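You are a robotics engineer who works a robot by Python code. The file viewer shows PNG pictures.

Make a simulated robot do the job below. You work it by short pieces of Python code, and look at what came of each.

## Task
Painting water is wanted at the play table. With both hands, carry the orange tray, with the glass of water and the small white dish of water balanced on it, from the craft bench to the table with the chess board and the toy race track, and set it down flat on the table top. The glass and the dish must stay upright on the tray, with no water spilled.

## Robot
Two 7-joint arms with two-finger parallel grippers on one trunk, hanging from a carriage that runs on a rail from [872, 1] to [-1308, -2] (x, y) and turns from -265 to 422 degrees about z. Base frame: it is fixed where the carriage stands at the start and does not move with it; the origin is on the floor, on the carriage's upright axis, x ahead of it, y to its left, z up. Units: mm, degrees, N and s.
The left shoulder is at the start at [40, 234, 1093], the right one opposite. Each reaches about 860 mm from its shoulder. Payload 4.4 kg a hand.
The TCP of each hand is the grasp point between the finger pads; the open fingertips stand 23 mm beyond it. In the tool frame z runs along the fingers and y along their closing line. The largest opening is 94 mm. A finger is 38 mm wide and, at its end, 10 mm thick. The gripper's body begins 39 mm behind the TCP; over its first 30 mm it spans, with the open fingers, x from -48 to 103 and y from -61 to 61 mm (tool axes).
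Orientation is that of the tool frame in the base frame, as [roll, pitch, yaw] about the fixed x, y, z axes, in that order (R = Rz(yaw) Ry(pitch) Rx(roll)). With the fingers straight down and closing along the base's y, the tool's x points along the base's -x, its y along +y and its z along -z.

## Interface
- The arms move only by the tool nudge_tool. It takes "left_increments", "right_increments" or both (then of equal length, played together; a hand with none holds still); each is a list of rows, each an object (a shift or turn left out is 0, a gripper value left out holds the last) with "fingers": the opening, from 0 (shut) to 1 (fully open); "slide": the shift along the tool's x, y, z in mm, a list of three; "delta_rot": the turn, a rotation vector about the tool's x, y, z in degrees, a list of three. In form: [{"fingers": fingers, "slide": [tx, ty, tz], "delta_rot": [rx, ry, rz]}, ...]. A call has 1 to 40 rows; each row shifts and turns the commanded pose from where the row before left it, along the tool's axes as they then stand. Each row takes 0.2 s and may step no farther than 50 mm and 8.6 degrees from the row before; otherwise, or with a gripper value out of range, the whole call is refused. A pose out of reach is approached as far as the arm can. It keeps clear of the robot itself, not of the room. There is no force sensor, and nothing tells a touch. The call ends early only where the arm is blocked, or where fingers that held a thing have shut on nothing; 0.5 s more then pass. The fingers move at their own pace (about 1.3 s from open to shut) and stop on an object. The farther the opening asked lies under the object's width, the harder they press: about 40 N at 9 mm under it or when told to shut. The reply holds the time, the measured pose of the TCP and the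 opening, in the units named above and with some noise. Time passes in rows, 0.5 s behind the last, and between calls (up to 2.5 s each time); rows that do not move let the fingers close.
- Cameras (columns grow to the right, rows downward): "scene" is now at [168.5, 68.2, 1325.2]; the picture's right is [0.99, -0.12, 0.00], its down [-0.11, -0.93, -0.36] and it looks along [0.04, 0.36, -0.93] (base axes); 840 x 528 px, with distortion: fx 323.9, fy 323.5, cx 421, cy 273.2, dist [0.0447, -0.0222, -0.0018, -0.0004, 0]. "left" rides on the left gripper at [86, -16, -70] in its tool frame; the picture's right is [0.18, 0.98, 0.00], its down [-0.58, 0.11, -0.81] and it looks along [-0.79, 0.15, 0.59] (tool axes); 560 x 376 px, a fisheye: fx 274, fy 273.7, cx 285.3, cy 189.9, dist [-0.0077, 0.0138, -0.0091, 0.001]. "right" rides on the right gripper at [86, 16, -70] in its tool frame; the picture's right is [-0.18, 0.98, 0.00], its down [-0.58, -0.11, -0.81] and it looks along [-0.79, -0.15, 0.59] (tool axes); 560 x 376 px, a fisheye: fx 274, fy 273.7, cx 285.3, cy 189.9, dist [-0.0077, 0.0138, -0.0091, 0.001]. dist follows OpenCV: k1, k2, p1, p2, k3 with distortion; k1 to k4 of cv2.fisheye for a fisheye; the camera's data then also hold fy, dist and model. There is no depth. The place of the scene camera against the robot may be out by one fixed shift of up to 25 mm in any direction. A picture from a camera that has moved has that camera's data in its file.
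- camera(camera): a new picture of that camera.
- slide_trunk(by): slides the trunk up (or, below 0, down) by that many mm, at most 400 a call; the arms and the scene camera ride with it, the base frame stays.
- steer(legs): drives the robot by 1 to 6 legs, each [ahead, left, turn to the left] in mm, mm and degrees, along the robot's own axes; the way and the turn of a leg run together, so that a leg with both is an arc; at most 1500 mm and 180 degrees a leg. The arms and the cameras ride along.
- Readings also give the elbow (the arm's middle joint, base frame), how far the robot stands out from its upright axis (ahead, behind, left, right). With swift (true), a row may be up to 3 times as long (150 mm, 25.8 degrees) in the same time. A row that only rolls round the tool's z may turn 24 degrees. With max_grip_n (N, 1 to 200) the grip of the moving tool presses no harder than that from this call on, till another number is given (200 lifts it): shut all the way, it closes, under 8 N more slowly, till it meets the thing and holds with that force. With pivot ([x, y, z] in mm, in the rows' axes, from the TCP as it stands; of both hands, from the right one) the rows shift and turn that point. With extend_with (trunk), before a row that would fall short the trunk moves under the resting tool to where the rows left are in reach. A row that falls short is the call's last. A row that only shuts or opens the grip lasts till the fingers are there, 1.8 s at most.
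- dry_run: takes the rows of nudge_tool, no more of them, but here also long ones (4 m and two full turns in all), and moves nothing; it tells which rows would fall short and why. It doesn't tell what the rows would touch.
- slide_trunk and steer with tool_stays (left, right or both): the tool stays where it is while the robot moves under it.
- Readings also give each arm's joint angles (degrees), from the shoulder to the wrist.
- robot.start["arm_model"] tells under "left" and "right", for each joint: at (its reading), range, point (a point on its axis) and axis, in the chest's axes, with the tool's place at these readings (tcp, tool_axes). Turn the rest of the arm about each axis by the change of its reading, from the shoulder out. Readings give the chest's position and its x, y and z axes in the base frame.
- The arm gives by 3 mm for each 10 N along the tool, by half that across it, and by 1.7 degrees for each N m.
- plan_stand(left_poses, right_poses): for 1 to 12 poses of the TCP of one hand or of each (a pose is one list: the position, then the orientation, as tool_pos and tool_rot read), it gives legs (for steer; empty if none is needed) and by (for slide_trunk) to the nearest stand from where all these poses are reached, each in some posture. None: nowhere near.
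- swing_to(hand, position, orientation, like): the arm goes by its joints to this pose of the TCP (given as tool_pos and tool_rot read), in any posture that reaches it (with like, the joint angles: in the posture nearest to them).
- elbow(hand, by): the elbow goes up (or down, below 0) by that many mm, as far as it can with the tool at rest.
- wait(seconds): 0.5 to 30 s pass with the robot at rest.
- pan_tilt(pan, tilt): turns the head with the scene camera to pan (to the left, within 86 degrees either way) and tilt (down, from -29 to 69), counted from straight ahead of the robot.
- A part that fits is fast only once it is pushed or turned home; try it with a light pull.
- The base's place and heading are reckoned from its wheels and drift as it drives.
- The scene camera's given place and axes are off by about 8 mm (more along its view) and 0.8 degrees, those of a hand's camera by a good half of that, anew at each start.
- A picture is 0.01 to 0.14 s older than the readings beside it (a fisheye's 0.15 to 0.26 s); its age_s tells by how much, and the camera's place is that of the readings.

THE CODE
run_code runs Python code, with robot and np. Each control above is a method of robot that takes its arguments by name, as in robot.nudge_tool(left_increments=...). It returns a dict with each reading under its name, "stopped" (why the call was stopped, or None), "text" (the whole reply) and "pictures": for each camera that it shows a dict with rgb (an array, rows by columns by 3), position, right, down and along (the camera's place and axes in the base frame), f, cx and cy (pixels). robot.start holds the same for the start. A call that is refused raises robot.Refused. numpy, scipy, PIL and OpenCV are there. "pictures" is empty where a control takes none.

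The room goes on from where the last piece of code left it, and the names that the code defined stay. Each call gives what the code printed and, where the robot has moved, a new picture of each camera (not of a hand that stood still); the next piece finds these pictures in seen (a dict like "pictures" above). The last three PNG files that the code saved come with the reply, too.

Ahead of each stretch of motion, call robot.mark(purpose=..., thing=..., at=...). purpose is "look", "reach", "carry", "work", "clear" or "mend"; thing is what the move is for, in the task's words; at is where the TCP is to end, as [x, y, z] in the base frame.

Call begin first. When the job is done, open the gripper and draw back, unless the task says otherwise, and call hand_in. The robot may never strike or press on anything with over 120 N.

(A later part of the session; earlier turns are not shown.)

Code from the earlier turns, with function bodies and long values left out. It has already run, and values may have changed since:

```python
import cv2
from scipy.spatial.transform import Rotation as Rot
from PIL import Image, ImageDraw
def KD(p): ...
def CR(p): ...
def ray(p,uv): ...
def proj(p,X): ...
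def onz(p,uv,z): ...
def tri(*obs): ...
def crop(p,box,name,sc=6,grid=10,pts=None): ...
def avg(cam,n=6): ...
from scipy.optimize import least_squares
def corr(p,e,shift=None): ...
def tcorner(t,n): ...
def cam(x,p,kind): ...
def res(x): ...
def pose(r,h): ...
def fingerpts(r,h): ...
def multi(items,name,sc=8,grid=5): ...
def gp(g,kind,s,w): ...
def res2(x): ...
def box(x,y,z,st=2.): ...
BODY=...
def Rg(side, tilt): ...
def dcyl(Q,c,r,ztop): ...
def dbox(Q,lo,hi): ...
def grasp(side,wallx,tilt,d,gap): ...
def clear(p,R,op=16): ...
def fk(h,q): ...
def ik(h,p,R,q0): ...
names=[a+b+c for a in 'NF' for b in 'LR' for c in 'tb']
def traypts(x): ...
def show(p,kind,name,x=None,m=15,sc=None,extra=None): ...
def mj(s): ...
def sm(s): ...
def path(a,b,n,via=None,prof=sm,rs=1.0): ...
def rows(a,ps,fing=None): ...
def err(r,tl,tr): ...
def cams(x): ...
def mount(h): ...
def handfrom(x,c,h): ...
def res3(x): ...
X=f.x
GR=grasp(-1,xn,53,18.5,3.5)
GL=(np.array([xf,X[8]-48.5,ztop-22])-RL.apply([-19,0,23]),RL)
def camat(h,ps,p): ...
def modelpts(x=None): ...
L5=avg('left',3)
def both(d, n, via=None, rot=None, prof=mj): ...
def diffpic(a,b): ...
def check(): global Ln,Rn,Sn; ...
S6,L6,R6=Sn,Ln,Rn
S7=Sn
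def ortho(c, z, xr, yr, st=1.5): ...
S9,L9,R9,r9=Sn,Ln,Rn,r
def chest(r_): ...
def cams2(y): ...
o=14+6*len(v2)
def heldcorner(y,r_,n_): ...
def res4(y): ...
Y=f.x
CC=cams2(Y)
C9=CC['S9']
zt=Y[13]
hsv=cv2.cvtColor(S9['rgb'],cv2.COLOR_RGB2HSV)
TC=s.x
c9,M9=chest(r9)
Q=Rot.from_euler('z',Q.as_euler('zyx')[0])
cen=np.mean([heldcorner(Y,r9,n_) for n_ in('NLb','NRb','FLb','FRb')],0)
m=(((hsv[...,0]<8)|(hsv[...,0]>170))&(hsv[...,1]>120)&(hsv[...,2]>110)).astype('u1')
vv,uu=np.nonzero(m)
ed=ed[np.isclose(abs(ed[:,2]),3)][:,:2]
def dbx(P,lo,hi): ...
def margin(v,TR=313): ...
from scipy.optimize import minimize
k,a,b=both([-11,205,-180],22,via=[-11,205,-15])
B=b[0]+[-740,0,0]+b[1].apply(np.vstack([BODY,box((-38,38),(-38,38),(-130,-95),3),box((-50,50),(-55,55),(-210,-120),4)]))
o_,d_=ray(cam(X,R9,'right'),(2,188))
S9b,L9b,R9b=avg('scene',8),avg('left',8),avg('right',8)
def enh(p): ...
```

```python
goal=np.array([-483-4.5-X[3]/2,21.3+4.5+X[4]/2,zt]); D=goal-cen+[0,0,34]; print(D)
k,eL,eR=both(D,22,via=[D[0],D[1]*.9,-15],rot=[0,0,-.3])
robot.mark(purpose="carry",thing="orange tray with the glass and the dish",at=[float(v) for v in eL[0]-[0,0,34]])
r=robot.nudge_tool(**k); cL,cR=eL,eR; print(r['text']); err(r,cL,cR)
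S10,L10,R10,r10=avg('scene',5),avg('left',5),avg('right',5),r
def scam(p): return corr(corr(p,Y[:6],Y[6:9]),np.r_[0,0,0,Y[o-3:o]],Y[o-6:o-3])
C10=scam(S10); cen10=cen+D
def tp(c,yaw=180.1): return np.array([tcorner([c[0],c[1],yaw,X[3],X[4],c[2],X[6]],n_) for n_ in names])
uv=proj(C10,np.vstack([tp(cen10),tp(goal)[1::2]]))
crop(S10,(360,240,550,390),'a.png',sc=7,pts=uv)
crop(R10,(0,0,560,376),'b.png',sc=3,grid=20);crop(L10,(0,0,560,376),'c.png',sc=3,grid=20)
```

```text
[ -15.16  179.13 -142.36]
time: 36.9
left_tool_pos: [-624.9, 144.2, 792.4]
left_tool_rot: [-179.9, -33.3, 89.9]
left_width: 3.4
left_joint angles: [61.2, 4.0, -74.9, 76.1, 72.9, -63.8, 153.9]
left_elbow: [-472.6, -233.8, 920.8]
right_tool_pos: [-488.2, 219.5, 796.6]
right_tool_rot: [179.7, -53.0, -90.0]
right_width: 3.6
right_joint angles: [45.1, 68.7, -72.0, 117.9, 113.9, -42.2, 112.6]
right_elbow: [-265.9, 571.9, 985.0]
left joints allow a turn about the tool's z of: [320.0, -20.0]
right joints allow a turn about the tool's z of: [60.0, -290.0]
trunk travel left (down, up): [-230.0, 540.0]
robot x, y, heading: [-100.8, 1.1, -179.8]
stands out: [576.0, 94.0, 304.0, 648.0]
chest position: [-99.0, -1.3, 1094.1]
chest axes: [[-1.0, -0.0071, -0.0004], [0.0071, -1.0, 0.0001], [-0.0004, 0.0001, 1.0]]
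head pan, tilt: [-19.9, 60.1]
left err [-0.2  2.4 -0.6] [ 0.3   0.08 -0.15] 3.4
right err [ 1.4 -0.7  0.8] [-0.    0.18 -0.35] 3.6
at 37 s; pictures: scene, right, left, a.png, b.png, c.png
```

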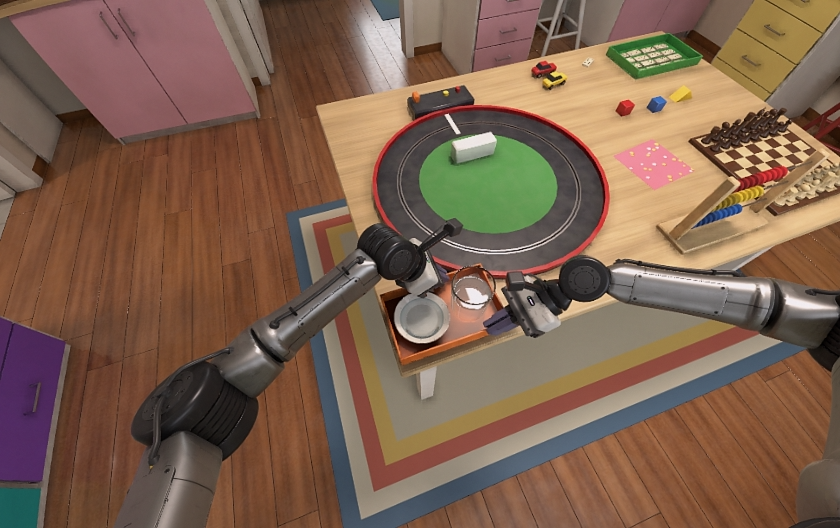

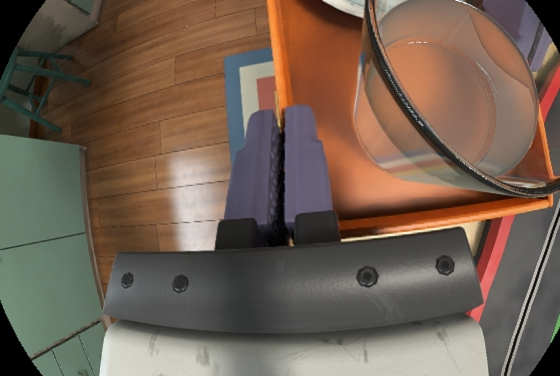

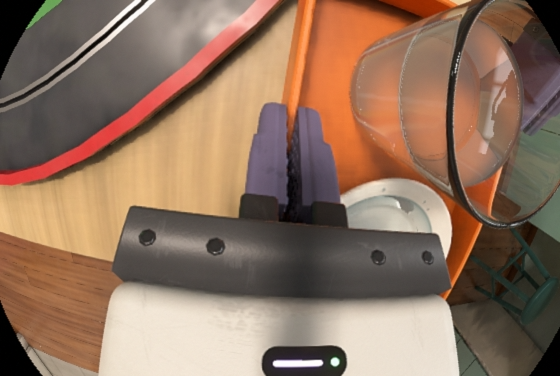

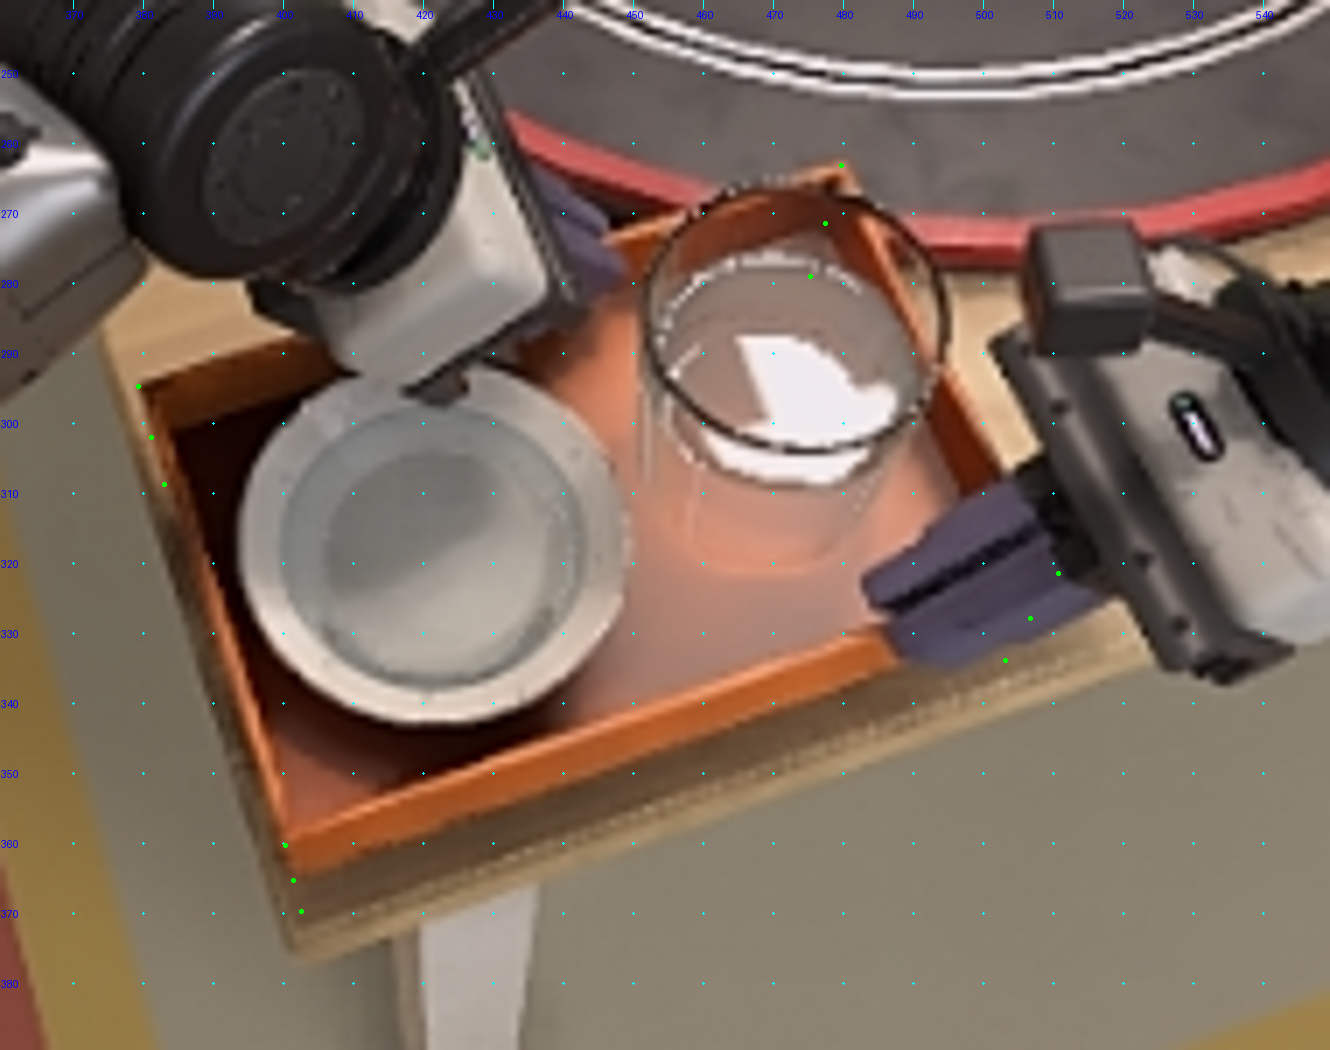

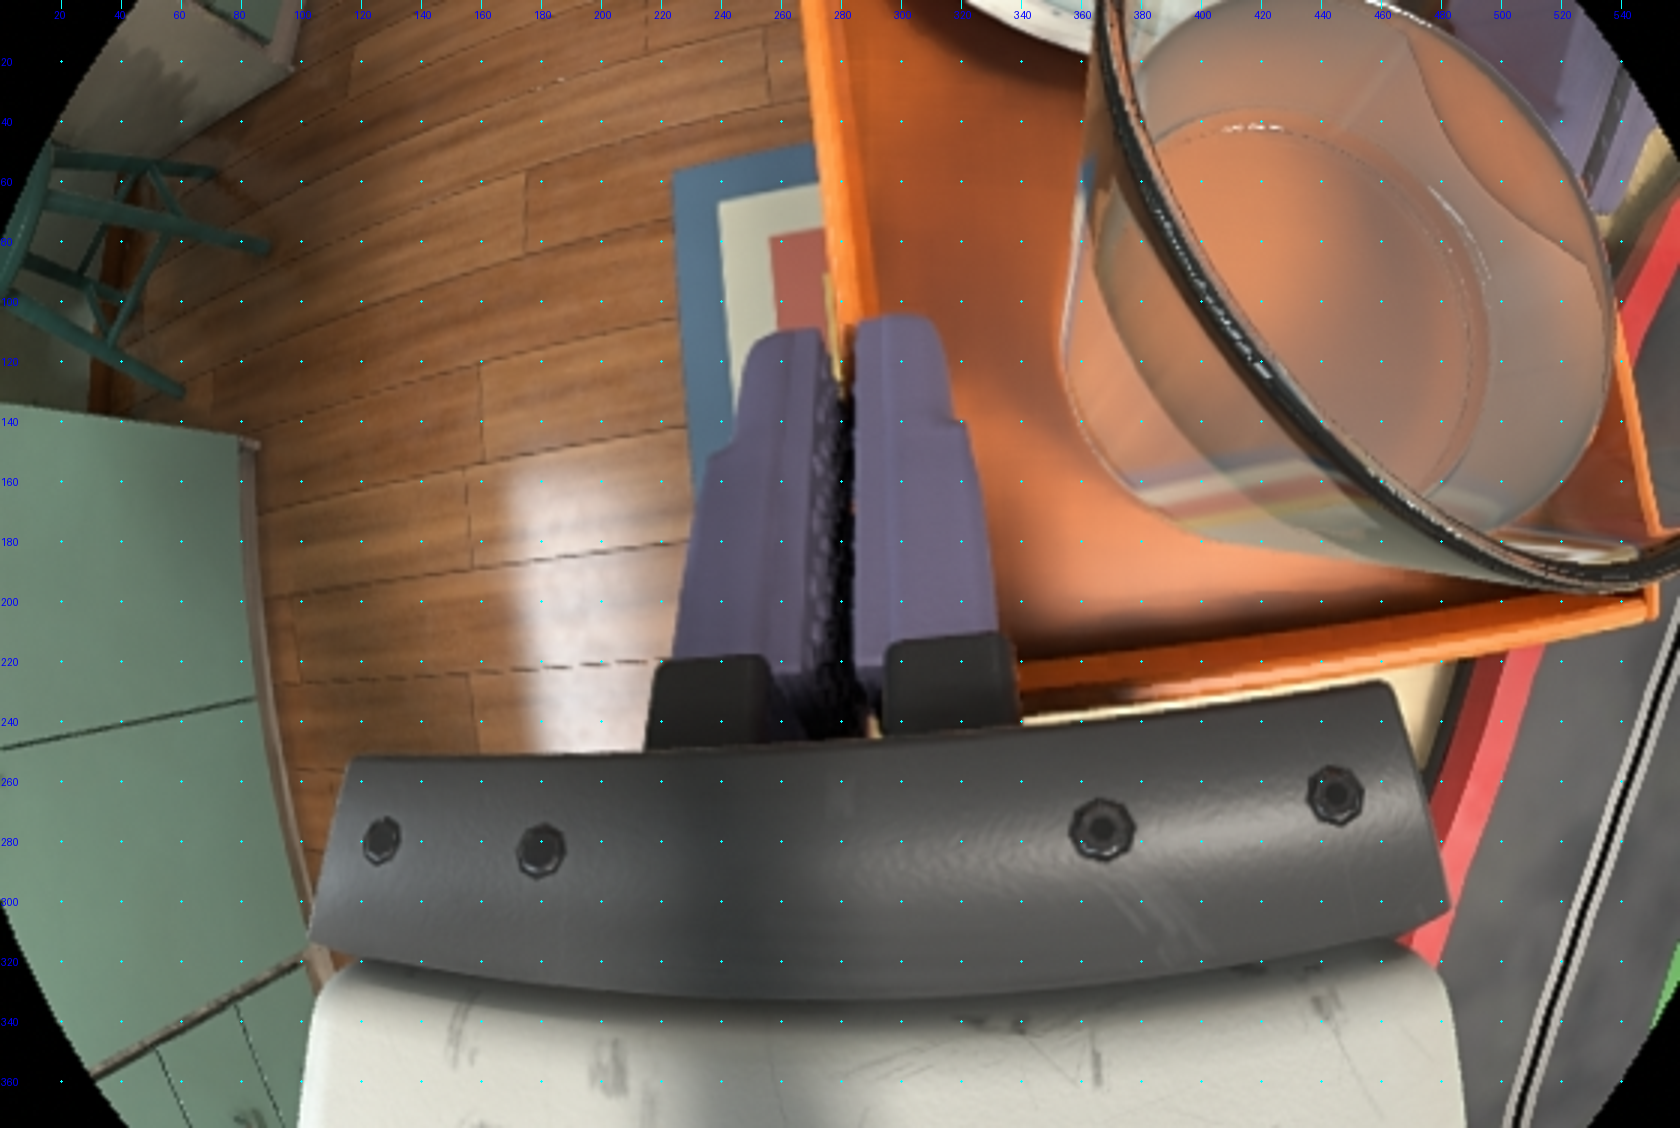

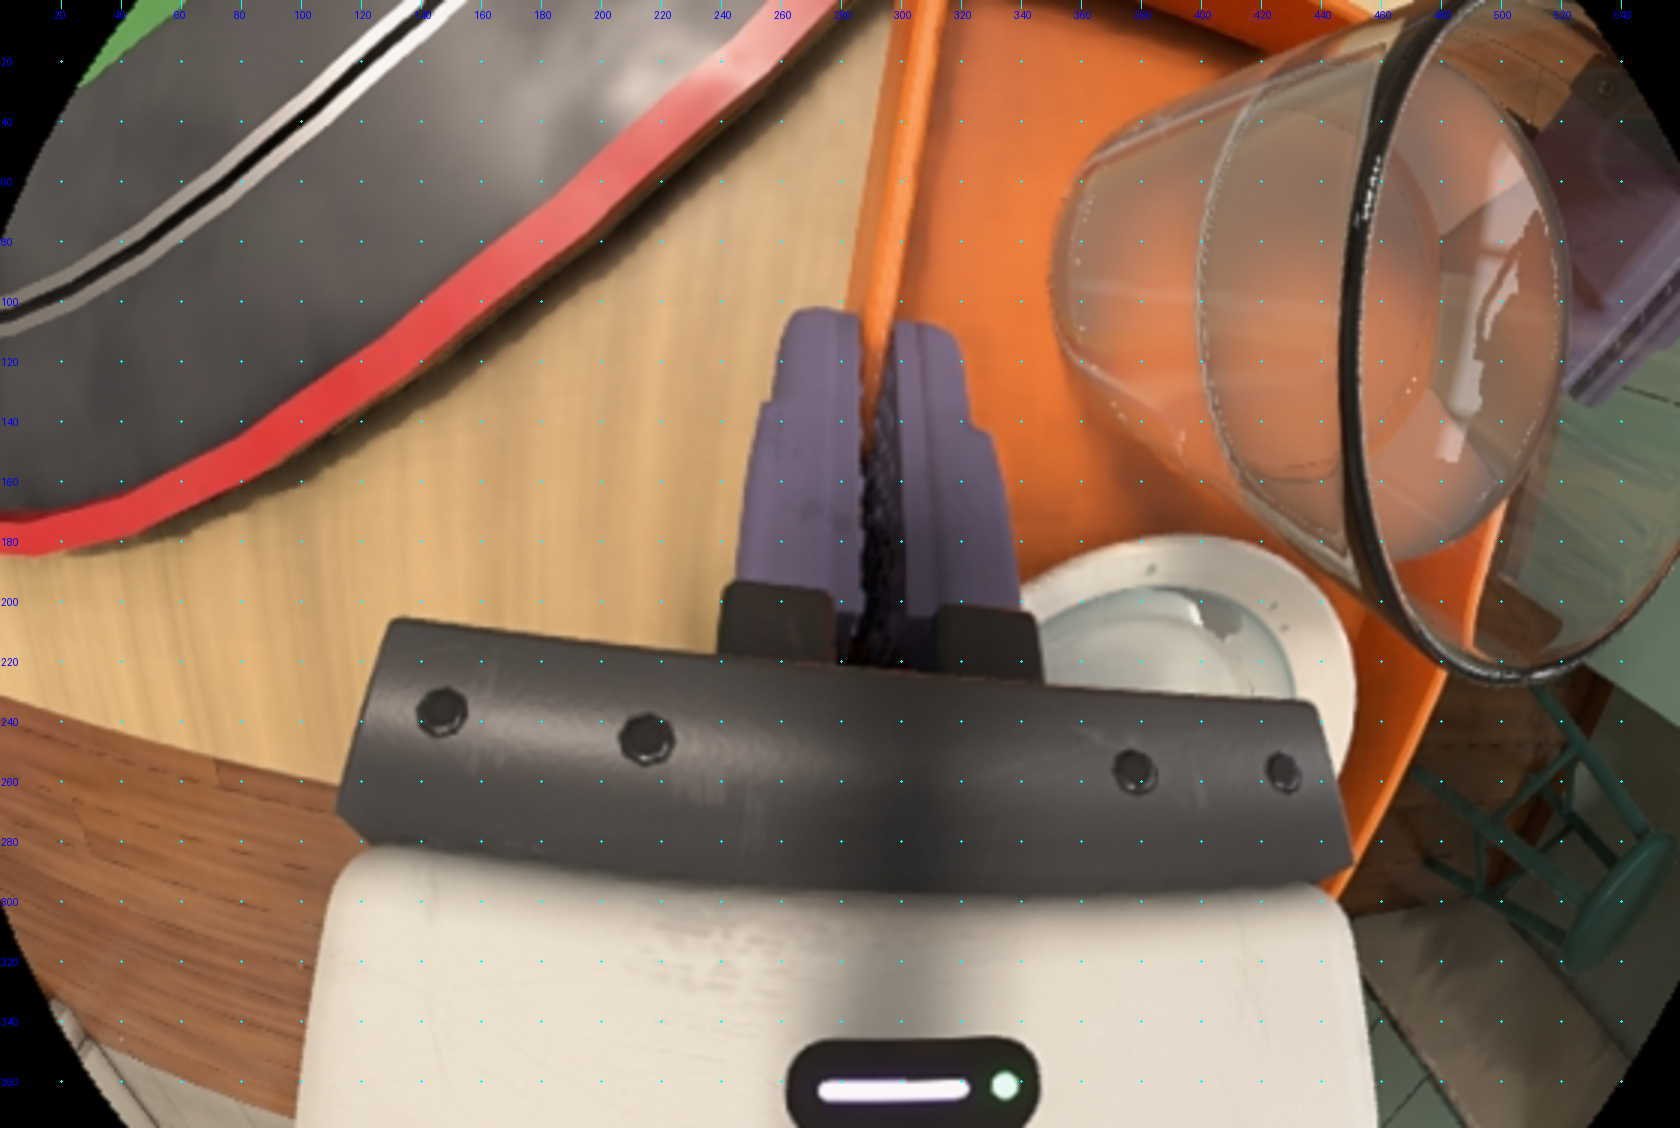

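```python
def fitcam(h,ps,lines_,cor,gl,di):
    c0=camat(h,ps,{'left':L10,'right':R10}[h])
    def e(v):
        c=corr(c0,v); out=[]
        for a,b,pts in lines_:
            a,b=tcorner(X[:7],a),tcorner(X[:7],b); u=(b-a)/np.linalg.norm(b-a); out+=[np.cross(u,onz(c,uv,a[2])-a)[2]/.5 for uv in pts]
        for n_,uv in cor.items(): out+=list((proj(c,tcorner(X[:7],n_))[0]-uv)/1.)
        for i,pts in((11,gl),(7,di)): out+=[(np.linalg.norm(onz(c,uv,X[i+2])[:2]-X[i:i+2])-X[i+3])/.6 for uv in pts]
        return np.r_[out,v/[1.5,1.5,1.5,.2,.2,.2]]
    s=least_squares(e,np.zeros(6)); print(h,s.x,s.cost); return corr(c0,s.x)
TLc=fitcam('left',GL,[('FLt','FRt',[(304,2),(293,70),(286.7,110)]),('NLt','NRt',[(482,226),(447,298)])],{},[(449.5,120),(460,40),(458,185),(505,224),(545,207)],[(345,192),(395,178),(435,196),(451.5,232)])
TRc=fitcam('right',GR,[('NLt','NRt',[(267,2),(273.7,70),(279,110)]),('NRt','FRt',[(345,238),(450,224)])],{'FRt':(552.5,206)},[(367,10),(382,65),(420,122),(470,170),(527,193)],[(322,0),(362,17)])
def place(c,cn,yaw):
    Rz=Rot.from_euler('z',yaw-X[2],degrees=True); q=dict(c); q['position']=Rz.apply(c['position']-[X[0],X[1],X[5]])+cn; q['right'],q['down'],q['along']=(Rz.as_matrix()@CR(c)).T; return q
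def edge(p,u,v0,v1):
    a=p['rgb'][v0:v1,u-2:u+3].astype(float).mean(1); g=np.linalg.norm(np.diff(a,axis=0),axis=1); i=g.argmax(); w=g[max(0,i-1):i+2]; return (u,v0+.5+float(np.average(np.arange(max(0,i-1),max(0,i-1)+len(w)),weights=w)))
e9=[edge(L9b,u,52,82) for u in(20,100,150,200,270)]; e10=[edge(L10,u,222,270) for u in(10,50,100)]; print(e9,e10)
a9,a10,b10=place(TLc,cen,180.39),place(TLc,cen10,180.09),place(TRc,cen10,180.09)
for z in(712,716,720,724): print(z,[round(onz(a9,uv,z)[1],1) for uv in e9],[round(onz(a10,uv,z)[1],1) for uv in e10],'corner R',onz(b10,(274,91),z),'corner S',onz(C9,(400.7,372.5),z))
rimL=[(10,184.5),(42,177),(85,157),(135,124),(193,78),(255,25),(277,2)]; rimR=[(502,217),(481,283),(541,103),(558,75)]
for z in(733,737,741): print(z,[round(np.linalg.norm(onz(a10,uv,z)[:2]-TC[:2]),1) for uv in rimL],[round(np.linalg.norm(onz(b10,uv,z)[:2]-TC[:2]),1) for uv in rimR])
print('base',[round(np.linalg.norm(onz(b10,uv,718)[:2]-TC[:2]),1) for uv in[(485,221),(472,257)]],'tray corner',np.linalg.norm(tp(cen10)[7][:2]-TC[:2]),tp(cen10)[1])
```

```text
left [ 0.75 -2.03  2.2   0.22  0.04 -0.23] 14.87343219839974
right [-0.09 -1.26  0.64  0.3  -0.05  0.04] 4.092618601773421
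[(20, 75.30826980382864), (100, 58.886371079095014), (150, 58.5985650587792), (200, 60.626076507842946), (270, 68.5460982170626)] [(10, 234.5594921721658), (50, 246.46038218716674), (100, 258.5783523887678)]
712 [np.float64(6.9), np.float64(22.0), np.float64(22.2), np.float64(22.9), np.float64(23.1)] [np.float64(16.8), np.float64(17.1), np.float64(17.6)] corner R [-475.18  150.43  712.  ] corner S [-484.48   21.16  712.  ]
716 [np.float64(6.8), np.float64(21.7), np.float64(21.9), np.float64(22.6), np.float64(22.8)] [np.float64(20.2), np.float64(20.5), np.float64(20.9)] corner R [-475.8   151.97  716.  ] corner S [-483.49   21.11  716.  ]
720 [np.float64(6.7), np.float64(21.4), np.float64(21.6), np.float64(22.3), np.float64(22.5)] [np.float64(23.6), np.float64(23.9), np.float64(24.3)] corner R [-476.41  153.51  720.  ] corner S [-482.5    21.06  720.  ]
724 [np.float64(6.6), np.float64(21.1), np.float64(21.3), np.float64(22.0), np.float64(22.2)] [np.float64(27.0), np.float64(27.3), np.float64(27.7)] corner R [-477.03  155.05  724.  ] corner S [-481.51   21.    724.  ]
733 [np.float64(314.8), np.float64(314.3), np.float64(314.5), np.float64(314.7), np.float64(314.7), np.float64(315.4), np.float64(314.4)] [np.float64(311.0), np.float64(309.5), np.float64(312.8), np.float64(310.0)]
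737 [np.float64(313.6), np.float64(313.9), np.float64(314.6), np.float64(315.2), np.float64(315.4), np.float64(316.1), np.float64(315.1)] [np.float64(314.0), np.float64(312.5), np.float64(315.1), np.float64(311.7)]
741 [np.float64(312.5), np.float64(313.5), np.float64(314.8), np.float64(315.8), np.float64(316.1), np.float64(316.8), np.float64(315.7)] [np.float64(317.0), np.float64(315.5), np.float64(317.4), np.float64(313.4)]
base [np.float64(314.5), np.float64(315.2)] tray corner 316.56880452134214 [-487.31   25.92  750.83]
at 37 s; pictures: none, as the robot has not moved
```

```python
from scipy.ndimage import map_coordinates
def prof(c,z,xs,ys,axis):
    XX,YY=np.meshgrid(xs,ys,indexing='ij'); uv=proj(c,np.c_[XX.ravel(),YY.ravel(),np.full(XX.size,z)])
    return np.stack([map_coordinates(c['rgb'][...,i].astype(float),[uv[:,1],uv[:,0]],order=3).reshape(XX.shape).mean(axis) for i in range(3)],1).round()
xs=np.arange(-496,-470,1.5)
print(np.c_[xs,prof(C10,cen10[2],xs,np.arange(50,180,2),1),prof(C10,718,xs,np.arange(50,180,2),1),prof(scam(S9b),718,xs,np.arange(35,85,1),1)])
print(onz(b10,(289,240),718),C10['position'],C9['position'])
multi([(R10,(265,85,310,135)),(R10,(265,210,310,260)),(S10,(385,340,430,390))],'a.png',sc=10,grid=5)
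```

```text
[[-496.   174.    87.    38.   126.    74.    43.   205.   168.   129. ]
 [-494.5  171.    85.    36.    99.    63.    37.   202.   165.   127. ]
 [-493.   173.    88.    39.    92.    66.    44.   203.   167.   129. ]
 [-491.5  171.    88.    40.    91.    68.    48.   203.   166.   129. ]
 [-490.   170.    93.    48.    91.    69.    49.   201.   165.   127. ]
 [-488.5  157.    91.    52.    95.    72.    52.   204.   168.   130. ]
 [-487.   122.    73.    41.    99.    75.    55.   208.   171.   133. ]
 [-485.5   97.    63.    38.    99.    75.    53.   209.   172.   134. ]
 [-484.    93.    67.    46.    99.    75.    51.   206.   171.   133. ]
 [-482.5   92.    69.    49.   118.    94.    68.   184.   152.   114. ]
 [-481.    93.    70.    50.   137.   112.    84.   158.   128.    90. ]
 [-479.5   97.    74.    53.   133.   108.    78.   152.   124.    87. ]
 [-478.   100.    77.    55.   140.   114.    82.   153.   126.    89. ]
 [-476.5   98.    74.    52.   158.   132.    99.   156.   129.    94. ]
 [-475.   109.    85.    60.   162.   137.   104.   158.   133.   100. ]
 [-473.5  134.   110.    82.   159.   137.   107.   158.   136.   107. ]
 [-472.   136.   111.    81.   154.   137.   113.   155.   137.   115. ]
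 [-470.5  137.   111.    79.   150.   136.   118.   152.   138.   122. ]]
[-475.72  256.55  718.  ] [-323.58   12.44 1363.31] [-323.58   12.54 1362.31]
at 37 s; pictures: a.png
```

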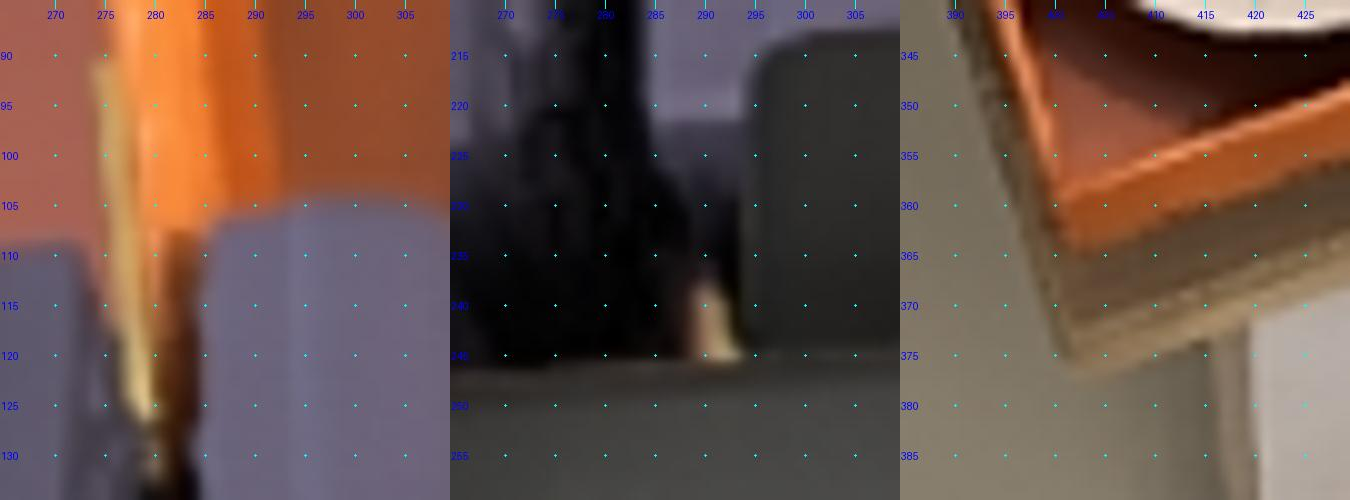

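```python
d1=np.array([1.7,-.5,-19]); k,eL,eR=both(d1,7,via=[1.7,-.5,-4],prof=sm)
r=robot.nudge_tool(**k); cL,cR=eL,eR; print(r['stopped']); err(r,cL,cR)
S11,L11,R11=avg('scene',4),avg('left',4),avg('right',4); cen11=cen10+d1
im=Image.fromarray(np.hstack([diffpic(R10,R11),diffpic(L10,L11)])); im.resize((im.width*2,im.height*2),Image.BICUBIC).save('a.png')
a11,b11=place(TLc,cen11,180.09),place(TRc,cen11,180.09)
e11=[edge(L11,u,228,285) for u in(10,50,100)]
for z in(716,718,720): print(z,[round(float(onz(a11,uv,z)[1]),1) for uv in e11])
crop(R11,(420,30,560,330),'b.png',sc=4,grid=10); crop(S11,(360,240,550,390),'c.png',sc=7,pts=proj(scam(S11),tp(cen11)))
```

```text
None
left err [ 1.3  1.8 -0.9] [0.3  0.17 0.  ] 3.4
right err [ 1.8 -1.  -0.2] [-0.    0.12  0.03] 3.6
716 [21.6, 21.8, 22.0]
718 [23.4, 23.6, 23.9]
720 [25.3, 25.5, 25.7]
at 40 s; pictures: scene, right, left, a.png, b.png, c.png
```

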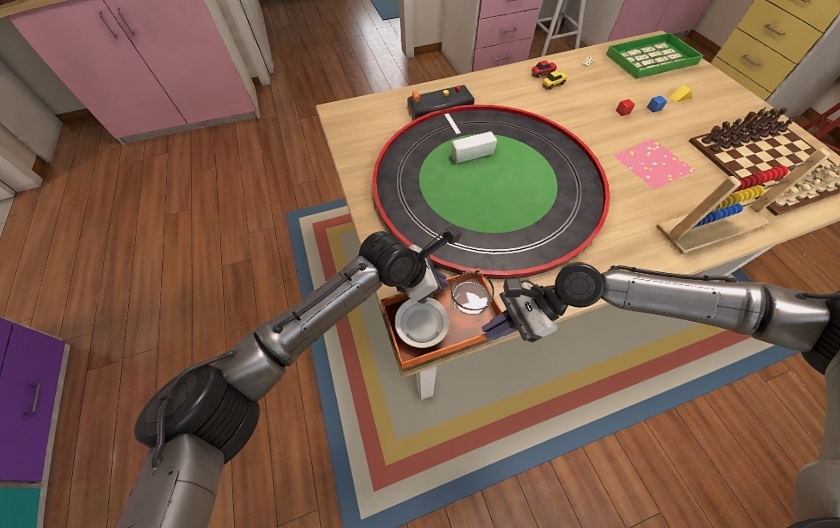

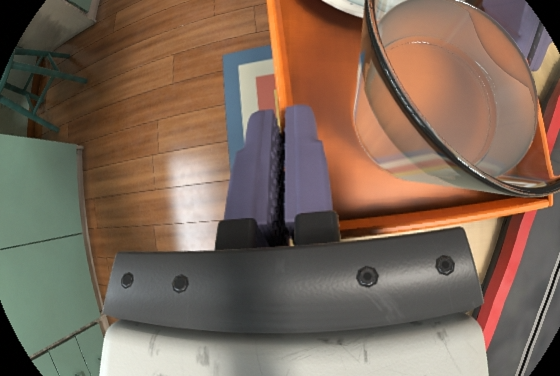

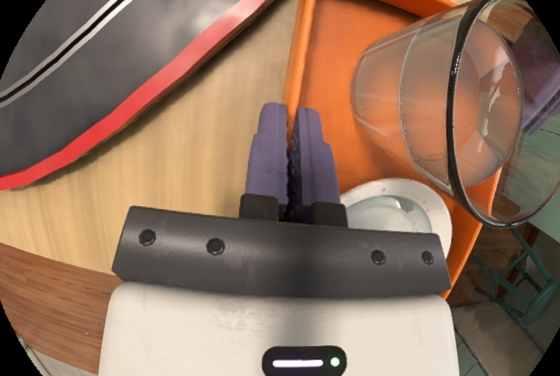

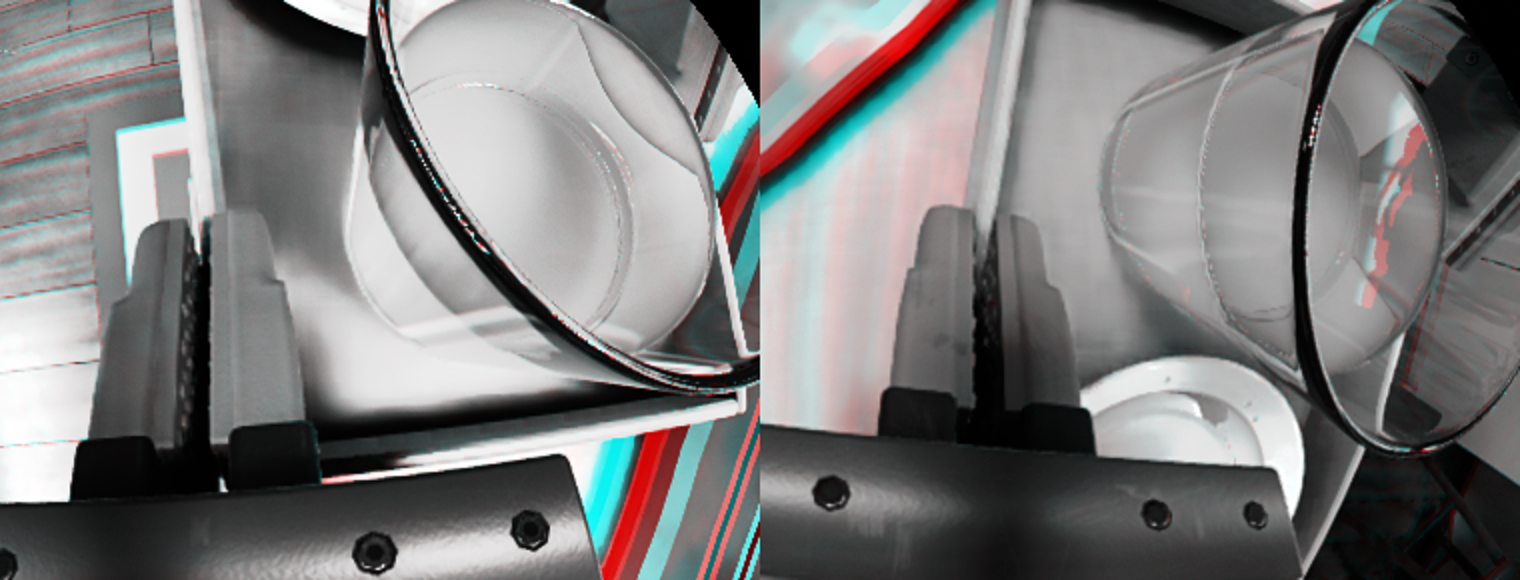

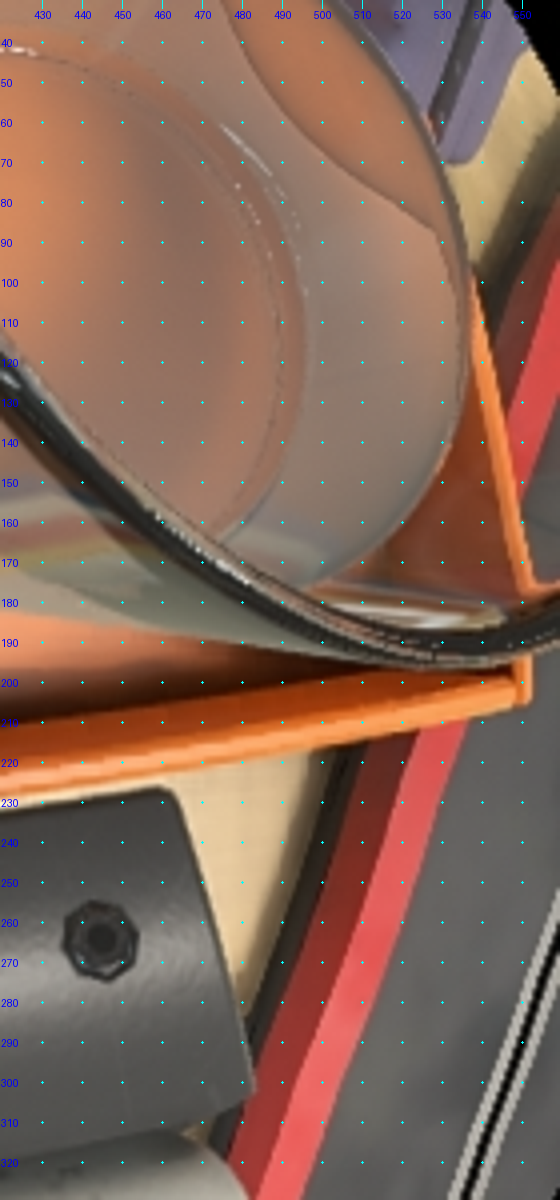

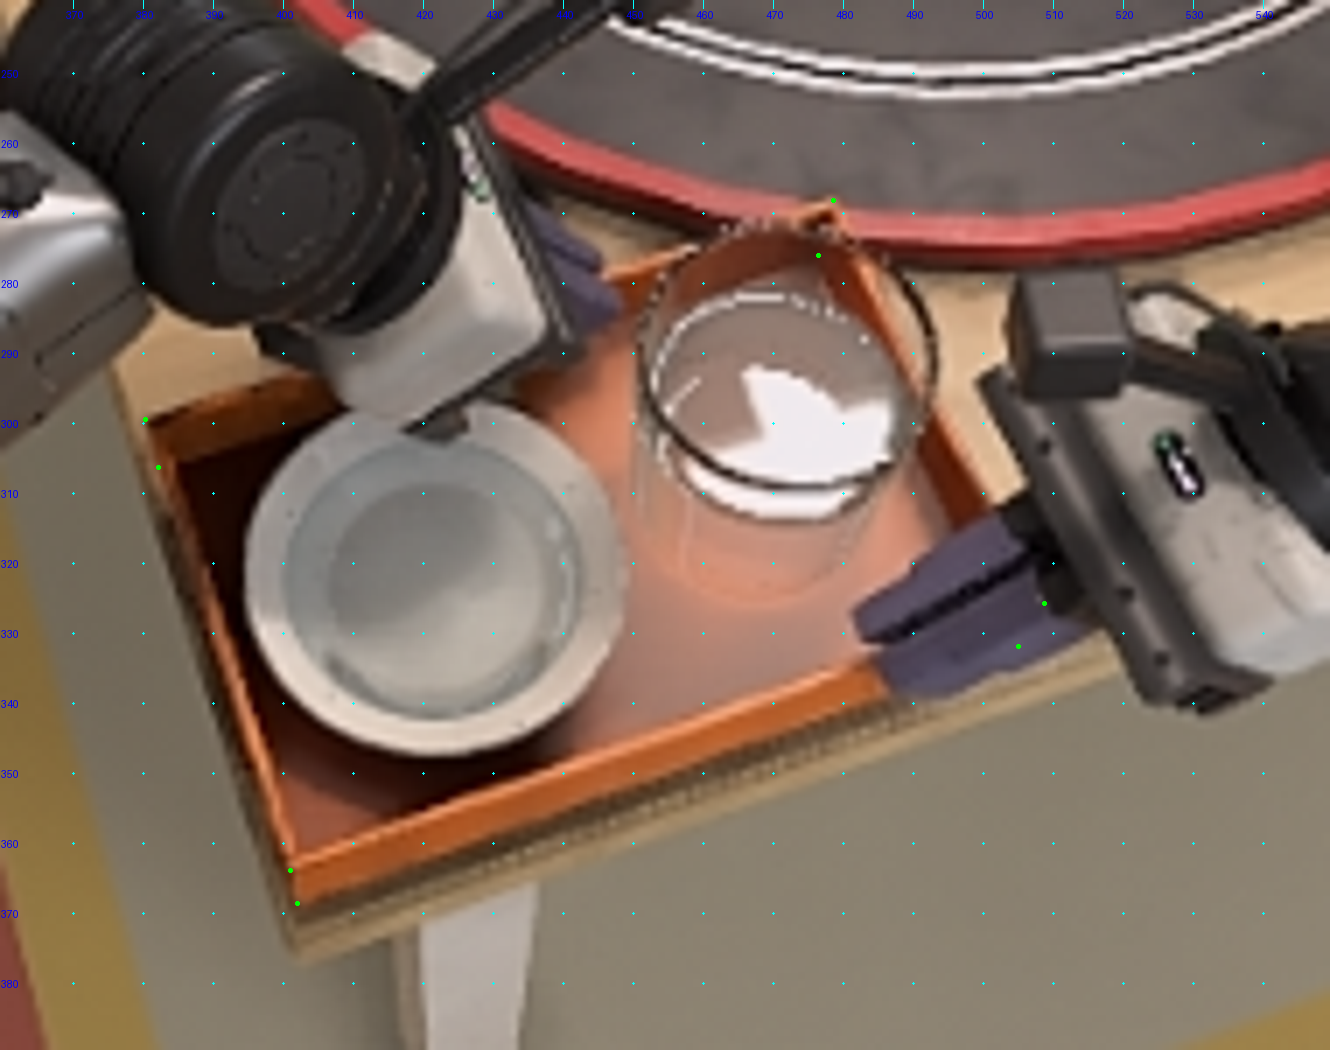

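```python
print('track base',[round(float(np.linalg.norm(onz(b11,uv,717.5)[:2]-TC[:2])),1) for uv in[(504,218),(487,268)]],'rim',[round(float(np.linalg.norm(onz(b11,uv,737)[:2]-TC[:2])),1) for uv in[(525,212),(546,133)]],'tray corner',np.linalg.norm(tp(cen11)[7][:2]-TC[:2]))
print(r['text'])
d2=np.array([0,.5,-16]); k,eL,eR=both(d2,8,prof=sm)
r=robot.nudge_tool(**k); cL,cR=eL,eR; print(r['text']); err(r,cL,cR)
S12,L12,R12=avg('scene',4),avg('left',4),avg('right',4); cen12=cen11+d2
im=Image.fromarray(np.hstack([diffpic(R11,R12),diffpic(L11,L12)])); im.resize((im.width*2,im.height*2),Image.BICUBIC).save('a.png')
a12,b12=place(TLc,cen12,180.09),place(TRc,cen12,180.09)
e12=[edge(L12,u,235,295) for u in(10,50,100)]
for z in(714,716,718): print(z,[round(float(onz(a12,uv,z)[1]),1) for uv in e12])
multi([(L11,(200,0,340,150)),(L12,(200,0,340,150))],'b.png',sc=5,grid=0); crop(S12,(360,240,550,390),'c.png',sc=7,pts=proj(scam(S12),tp(cen12)))
```

```text
track base [313.3, 313.2] rim [312.3, 315.5] tray corner 318.2947203524819
time: 39.0
left_tool_pos: [-621.7, 143.1, 773.1]
left_tool_rot: [-179.8, -33.3, 90.0]
left_width: 3.4
left_joint angles: [60.4, 4.1, -76.4, 75.4, 72.7, -61.8, 153.4]
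left_elbow: [-468.3, -231.4, 912.8]
right_tool_pos: [-486.1, 218.7, 776.6]
right_tool_rot: [179.8, -53.0, -89.7]
right_width: 3.6
right_joint angles: [43.3, 67.8, -72.4, 116.5, 113.7, -41.1, 110.4]
right_elbow: [-264.9, 569.2, 977.8]
left joints allow a turn about the tool's z of: [320.0, -20.0]
right joints allow a turn about the tool's z of: [60.0, -290.0]
trunk travel left (down, up): [-230.0, 540.0]
robot x, y, heading: [-100.8, 1.1, -179.8]
stands out: [574.0, 94.0, 304.0, 645.0]
chest position: [-99.1, -1.0, 1092.2]
chest axes: [[-1.0, -0.0071, -0.0005], [0.0071, -1.0, 0.0002], [-0.0005, 0.0002, 1.0]]
head pan, tilt: [-19.9, 60.1]
time: 41.2
left_tool_pos: [-623.3, 143.8, 759.7]
left_tool_rot: [179.9, -33.0, 90.1]
left_width: 3.4
left_joint angles: [59.3, 3.6, -76.7, 73.6, 72.4, -61.1, 152.0]
left_elbow: [-465.3, -229.1, 905.4]
right_tool_pos: [-487.8, 219.2, 763.9]
right_tool_rot: [179.9, -53.3, -90.0]
right_width: 3.6
right_joint angles: [41.8, 66.9, -72.5, 114.7, 114.3, -40.6, 108.1]
right_elbow: [-265.5, 565.1, 967.9]
left joints allow a turn about the tool's z of: [320.0, -20.0]
right joints allow a turn about the tool's z of: [70.0, -280.0]
trunk travel left (down, up): [-230.0, 540.0]
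robot x, y, heading: [-100.8, 1.1, -179.8]
stands out: [576.0, 94.0, 301.0, 643.0]
chest position: [-99.6, -0.8, 1092.4]
chest axes: [[-1.0, -0.0071, -0.0001], [0.0071, -1.0, 0.0], [-0.0001, 0.0, 1.0]]
head pan, tilt: [-19.9, 60.1]
left err [-0.3  2.   1.7] [ 0.   -0.08 -0.06] 3.4
right err [ 0.1 -1.   3.1] [-0.3   0.06 -0.19] 3.6
714 [21.9, 22.3, 22.8]
716 [24.0, 24.3, 24.9]
718 [26.0, 26.4, 26.9]
at 41 s; pictures: scene, right, left, a.png, b.png, c.png
```

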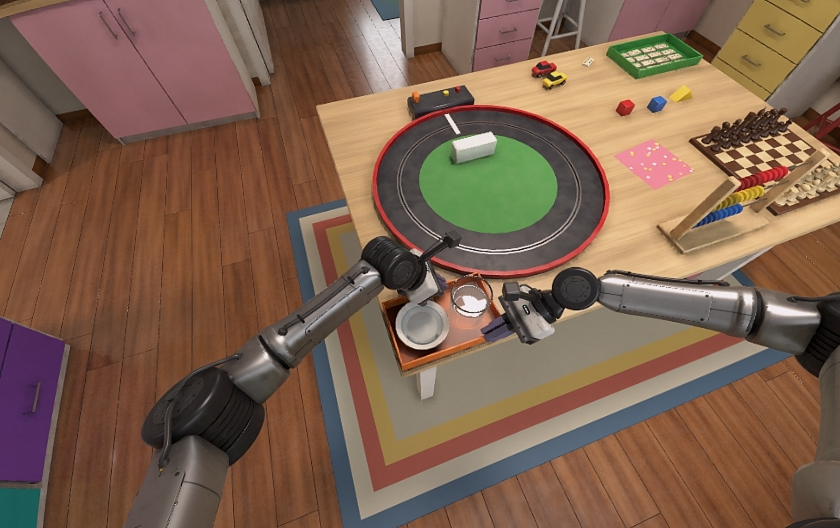

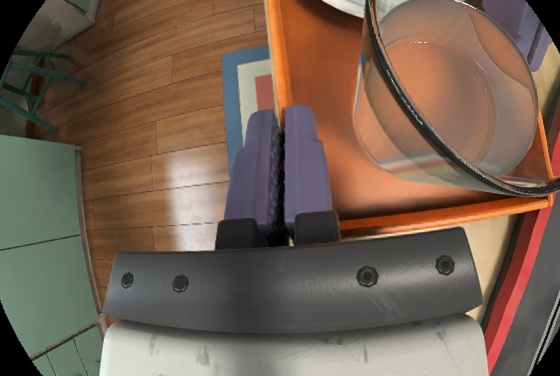

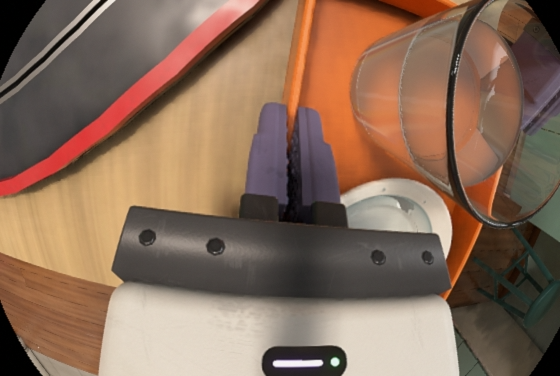

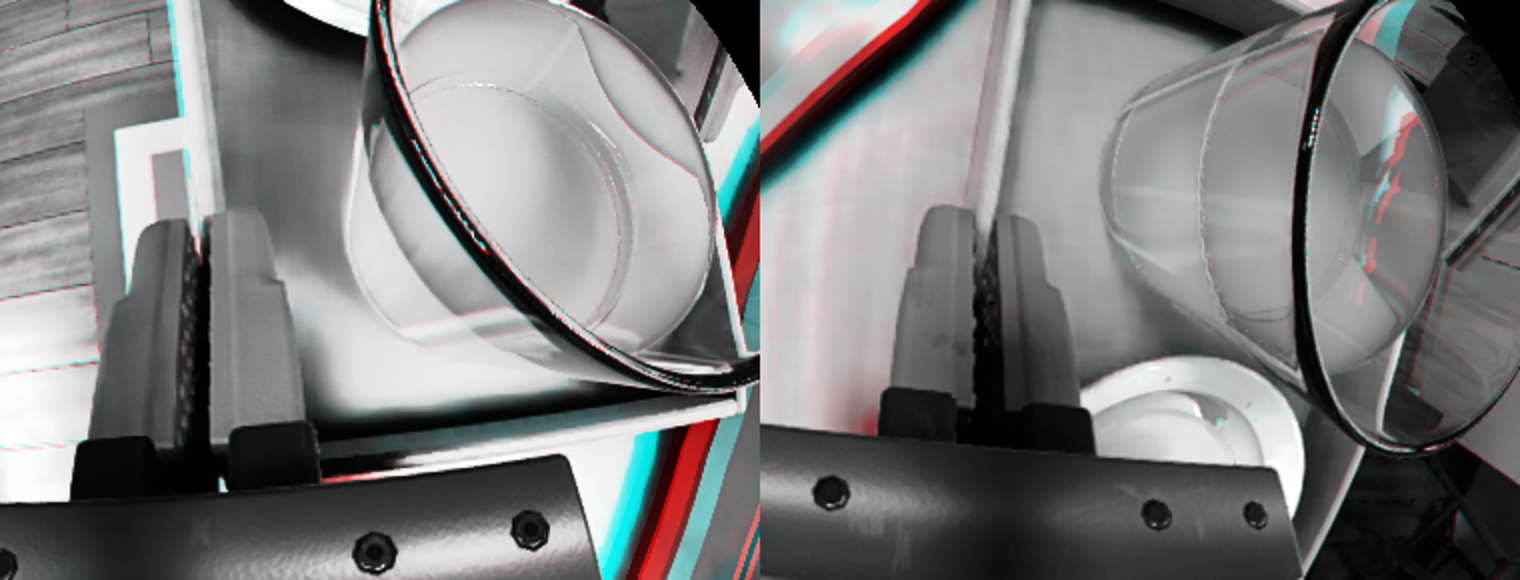

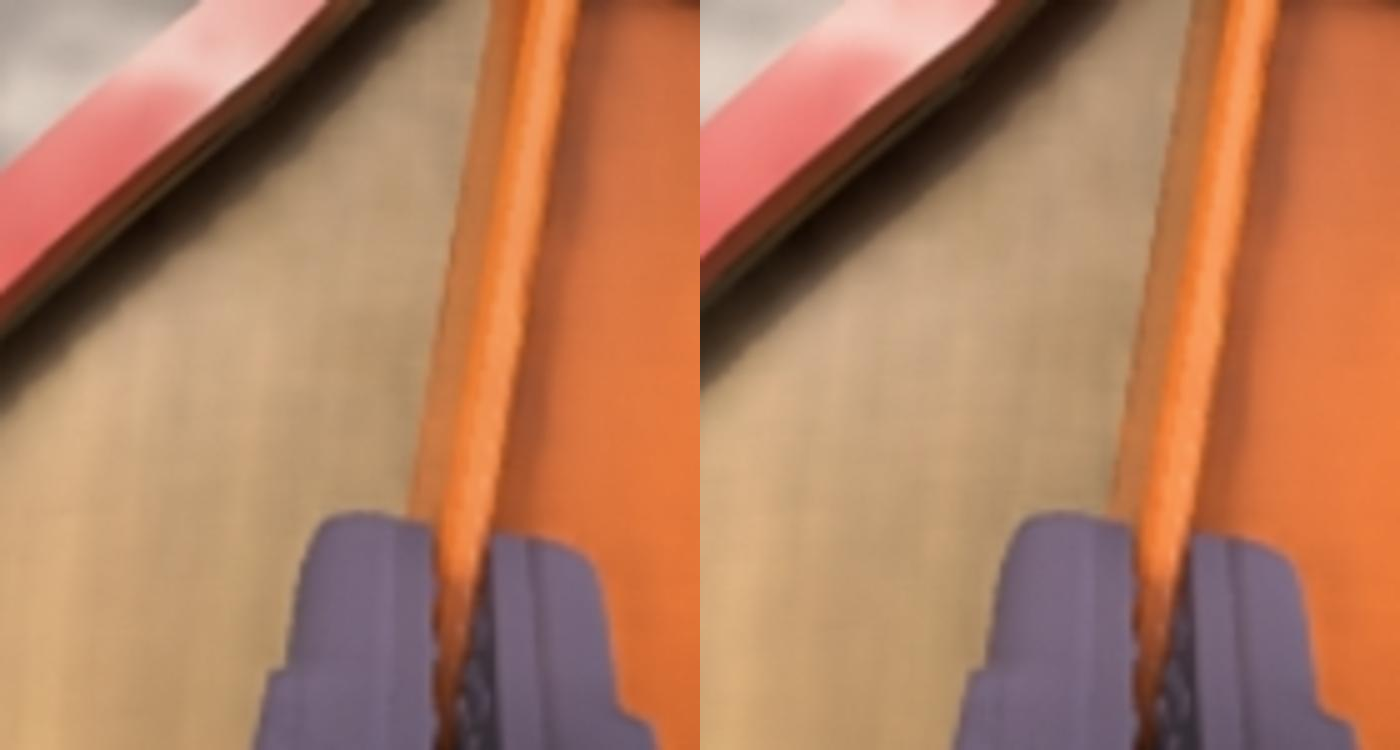

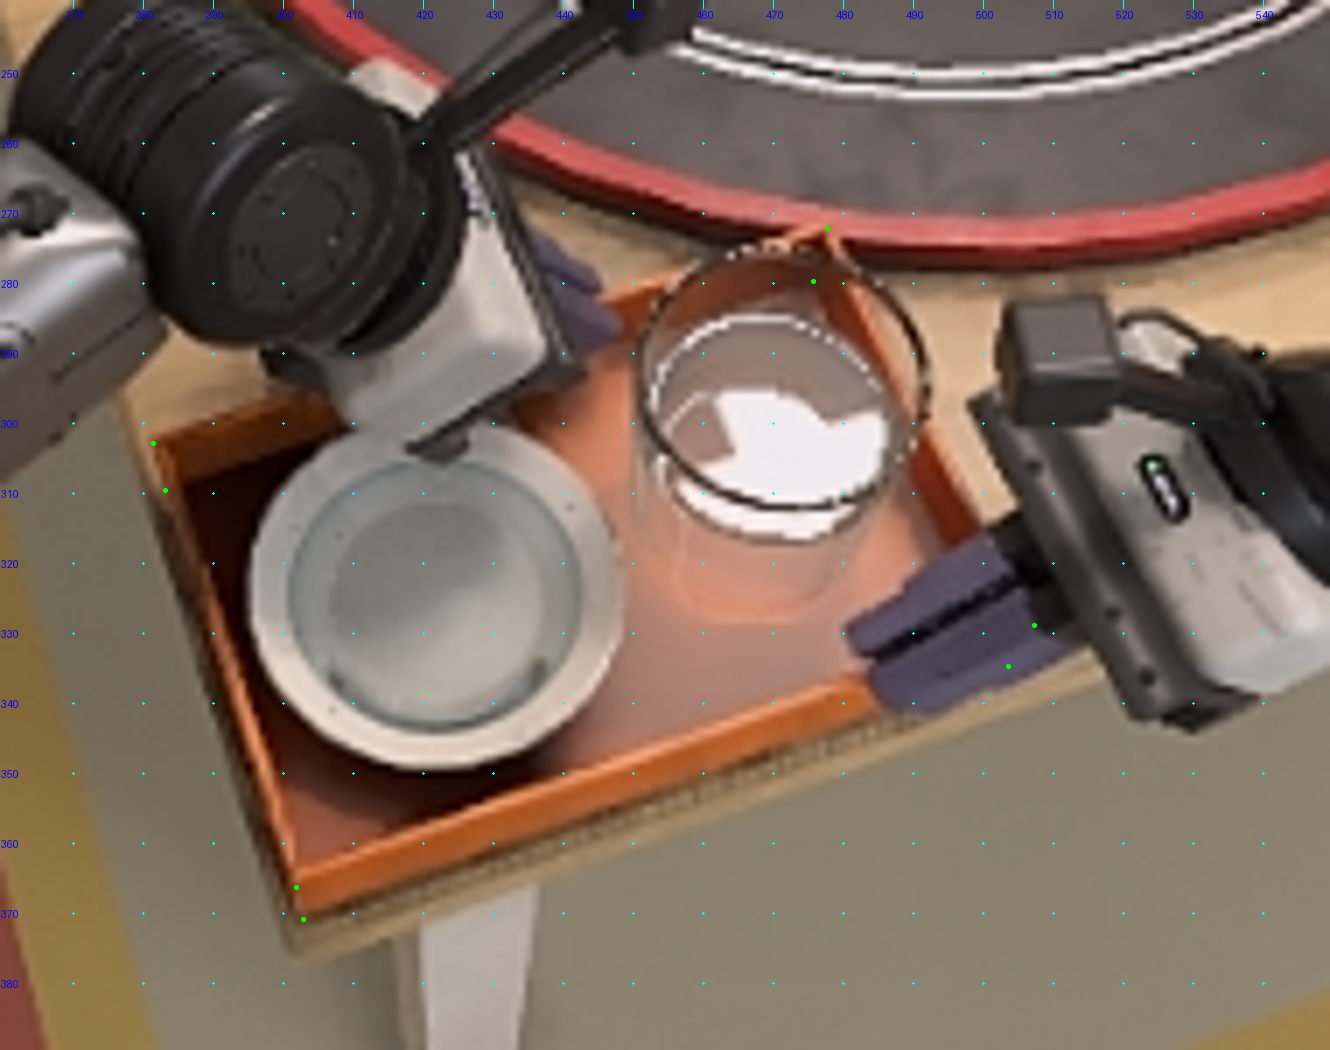

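```python
endL=(cL[0]+[0,-70,150],cL[1]); endR=(cR[0]+[0,70,150],cR[1])
k,eL,eR=both([0,0,2],1)
n=14
pL=path(eL,endL,n,via=eL[0]+[0,-6,80]); pR=path(eR,endR,n,via=eR[0]+[0,22,80])
fl=[1.0 if p[0][2]>875 else 15/94 for p in pL]; fr=[1.0 if p[0][2]>878 else 17/94 for p in pR]
k['left_increments'].append({'fingers':15/94}); k['right_increments'].append({'fingers':17/94})
k2=dict(left_increments=rows(eL,pL,fl),right_increments=rows(eR,pR,fr))
t=robot.dry_run(**{a:k[a]+k2[a] for a in k})['text']; print(t)
if 'every row' in t:
    robot.mark(purpose="clear",thing="orange tray",at=[float(v) for v in endL[0]])
    r=robot.nudge_tool(**k); cL,cR=eL,eR; err(r,cL,cR)
    if min(r['left_width'],r['right_width'])>12:
        r=robot.nudge_tool(**k2); print(r['text'])
S13=avg('scene',5); crop(S13,(360,240,550,390),'c.png',sc=7,pts=proj(scam(S13),tp(cen12+[0,0,3])))
```

```text
every row is in reach
left err [-0.9  1.2  0.8] [ 0.   -0.08 -0.06] 15.6
right err [ 0.2 -1.1  1. ] [ 0.1  -0.06 -0.13] 17.6
time: 45.6
left_tool_pos: [-622.2, 72.6, 907.8]
left_tool_rot: [-179.6, -33.2, 90.0]
left_width: 93.3
left_joint angles: [68.9, 14.6, -69.0, 91.6, 80.1, -73.7, 160.1]
left_elbow: [-486.7, -303.1, 970.9]
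right_tool_pos: [-486.4, 288.4, 911.5]
right_tool_rot: [180.0, -52.7, -89.9]
right_width: 93.5
right_joint angles: [50.8, 81.3, -61.9, 121.3, 127.9, -55.3, 111.1]
right_elbow: [-217.7, 600.0, 1051.3]
left joints allow a turn about the tool's z of: [330.0, -10.0]
right joints allow a turn about the tool's z of: [60.0, -290.0]
trunk travel left (down, up): [-230.0, 540.0]
robot x, y, heading: [-100.8, 1.1, -179.8]
stands out: [584.0, 94.0, 373.0, 674.0]
chest position: [-99.6, -0.7, 1092.4]
chest axes: [[-1.0, -0.0071, 0.0], [0.0071, -1.0, 0.0], [0.0, 0.0, 1.0]]
head pan, tilt: [-19.9, 60.1]
at 46 s; pictures: scene, right, left, c.png
```

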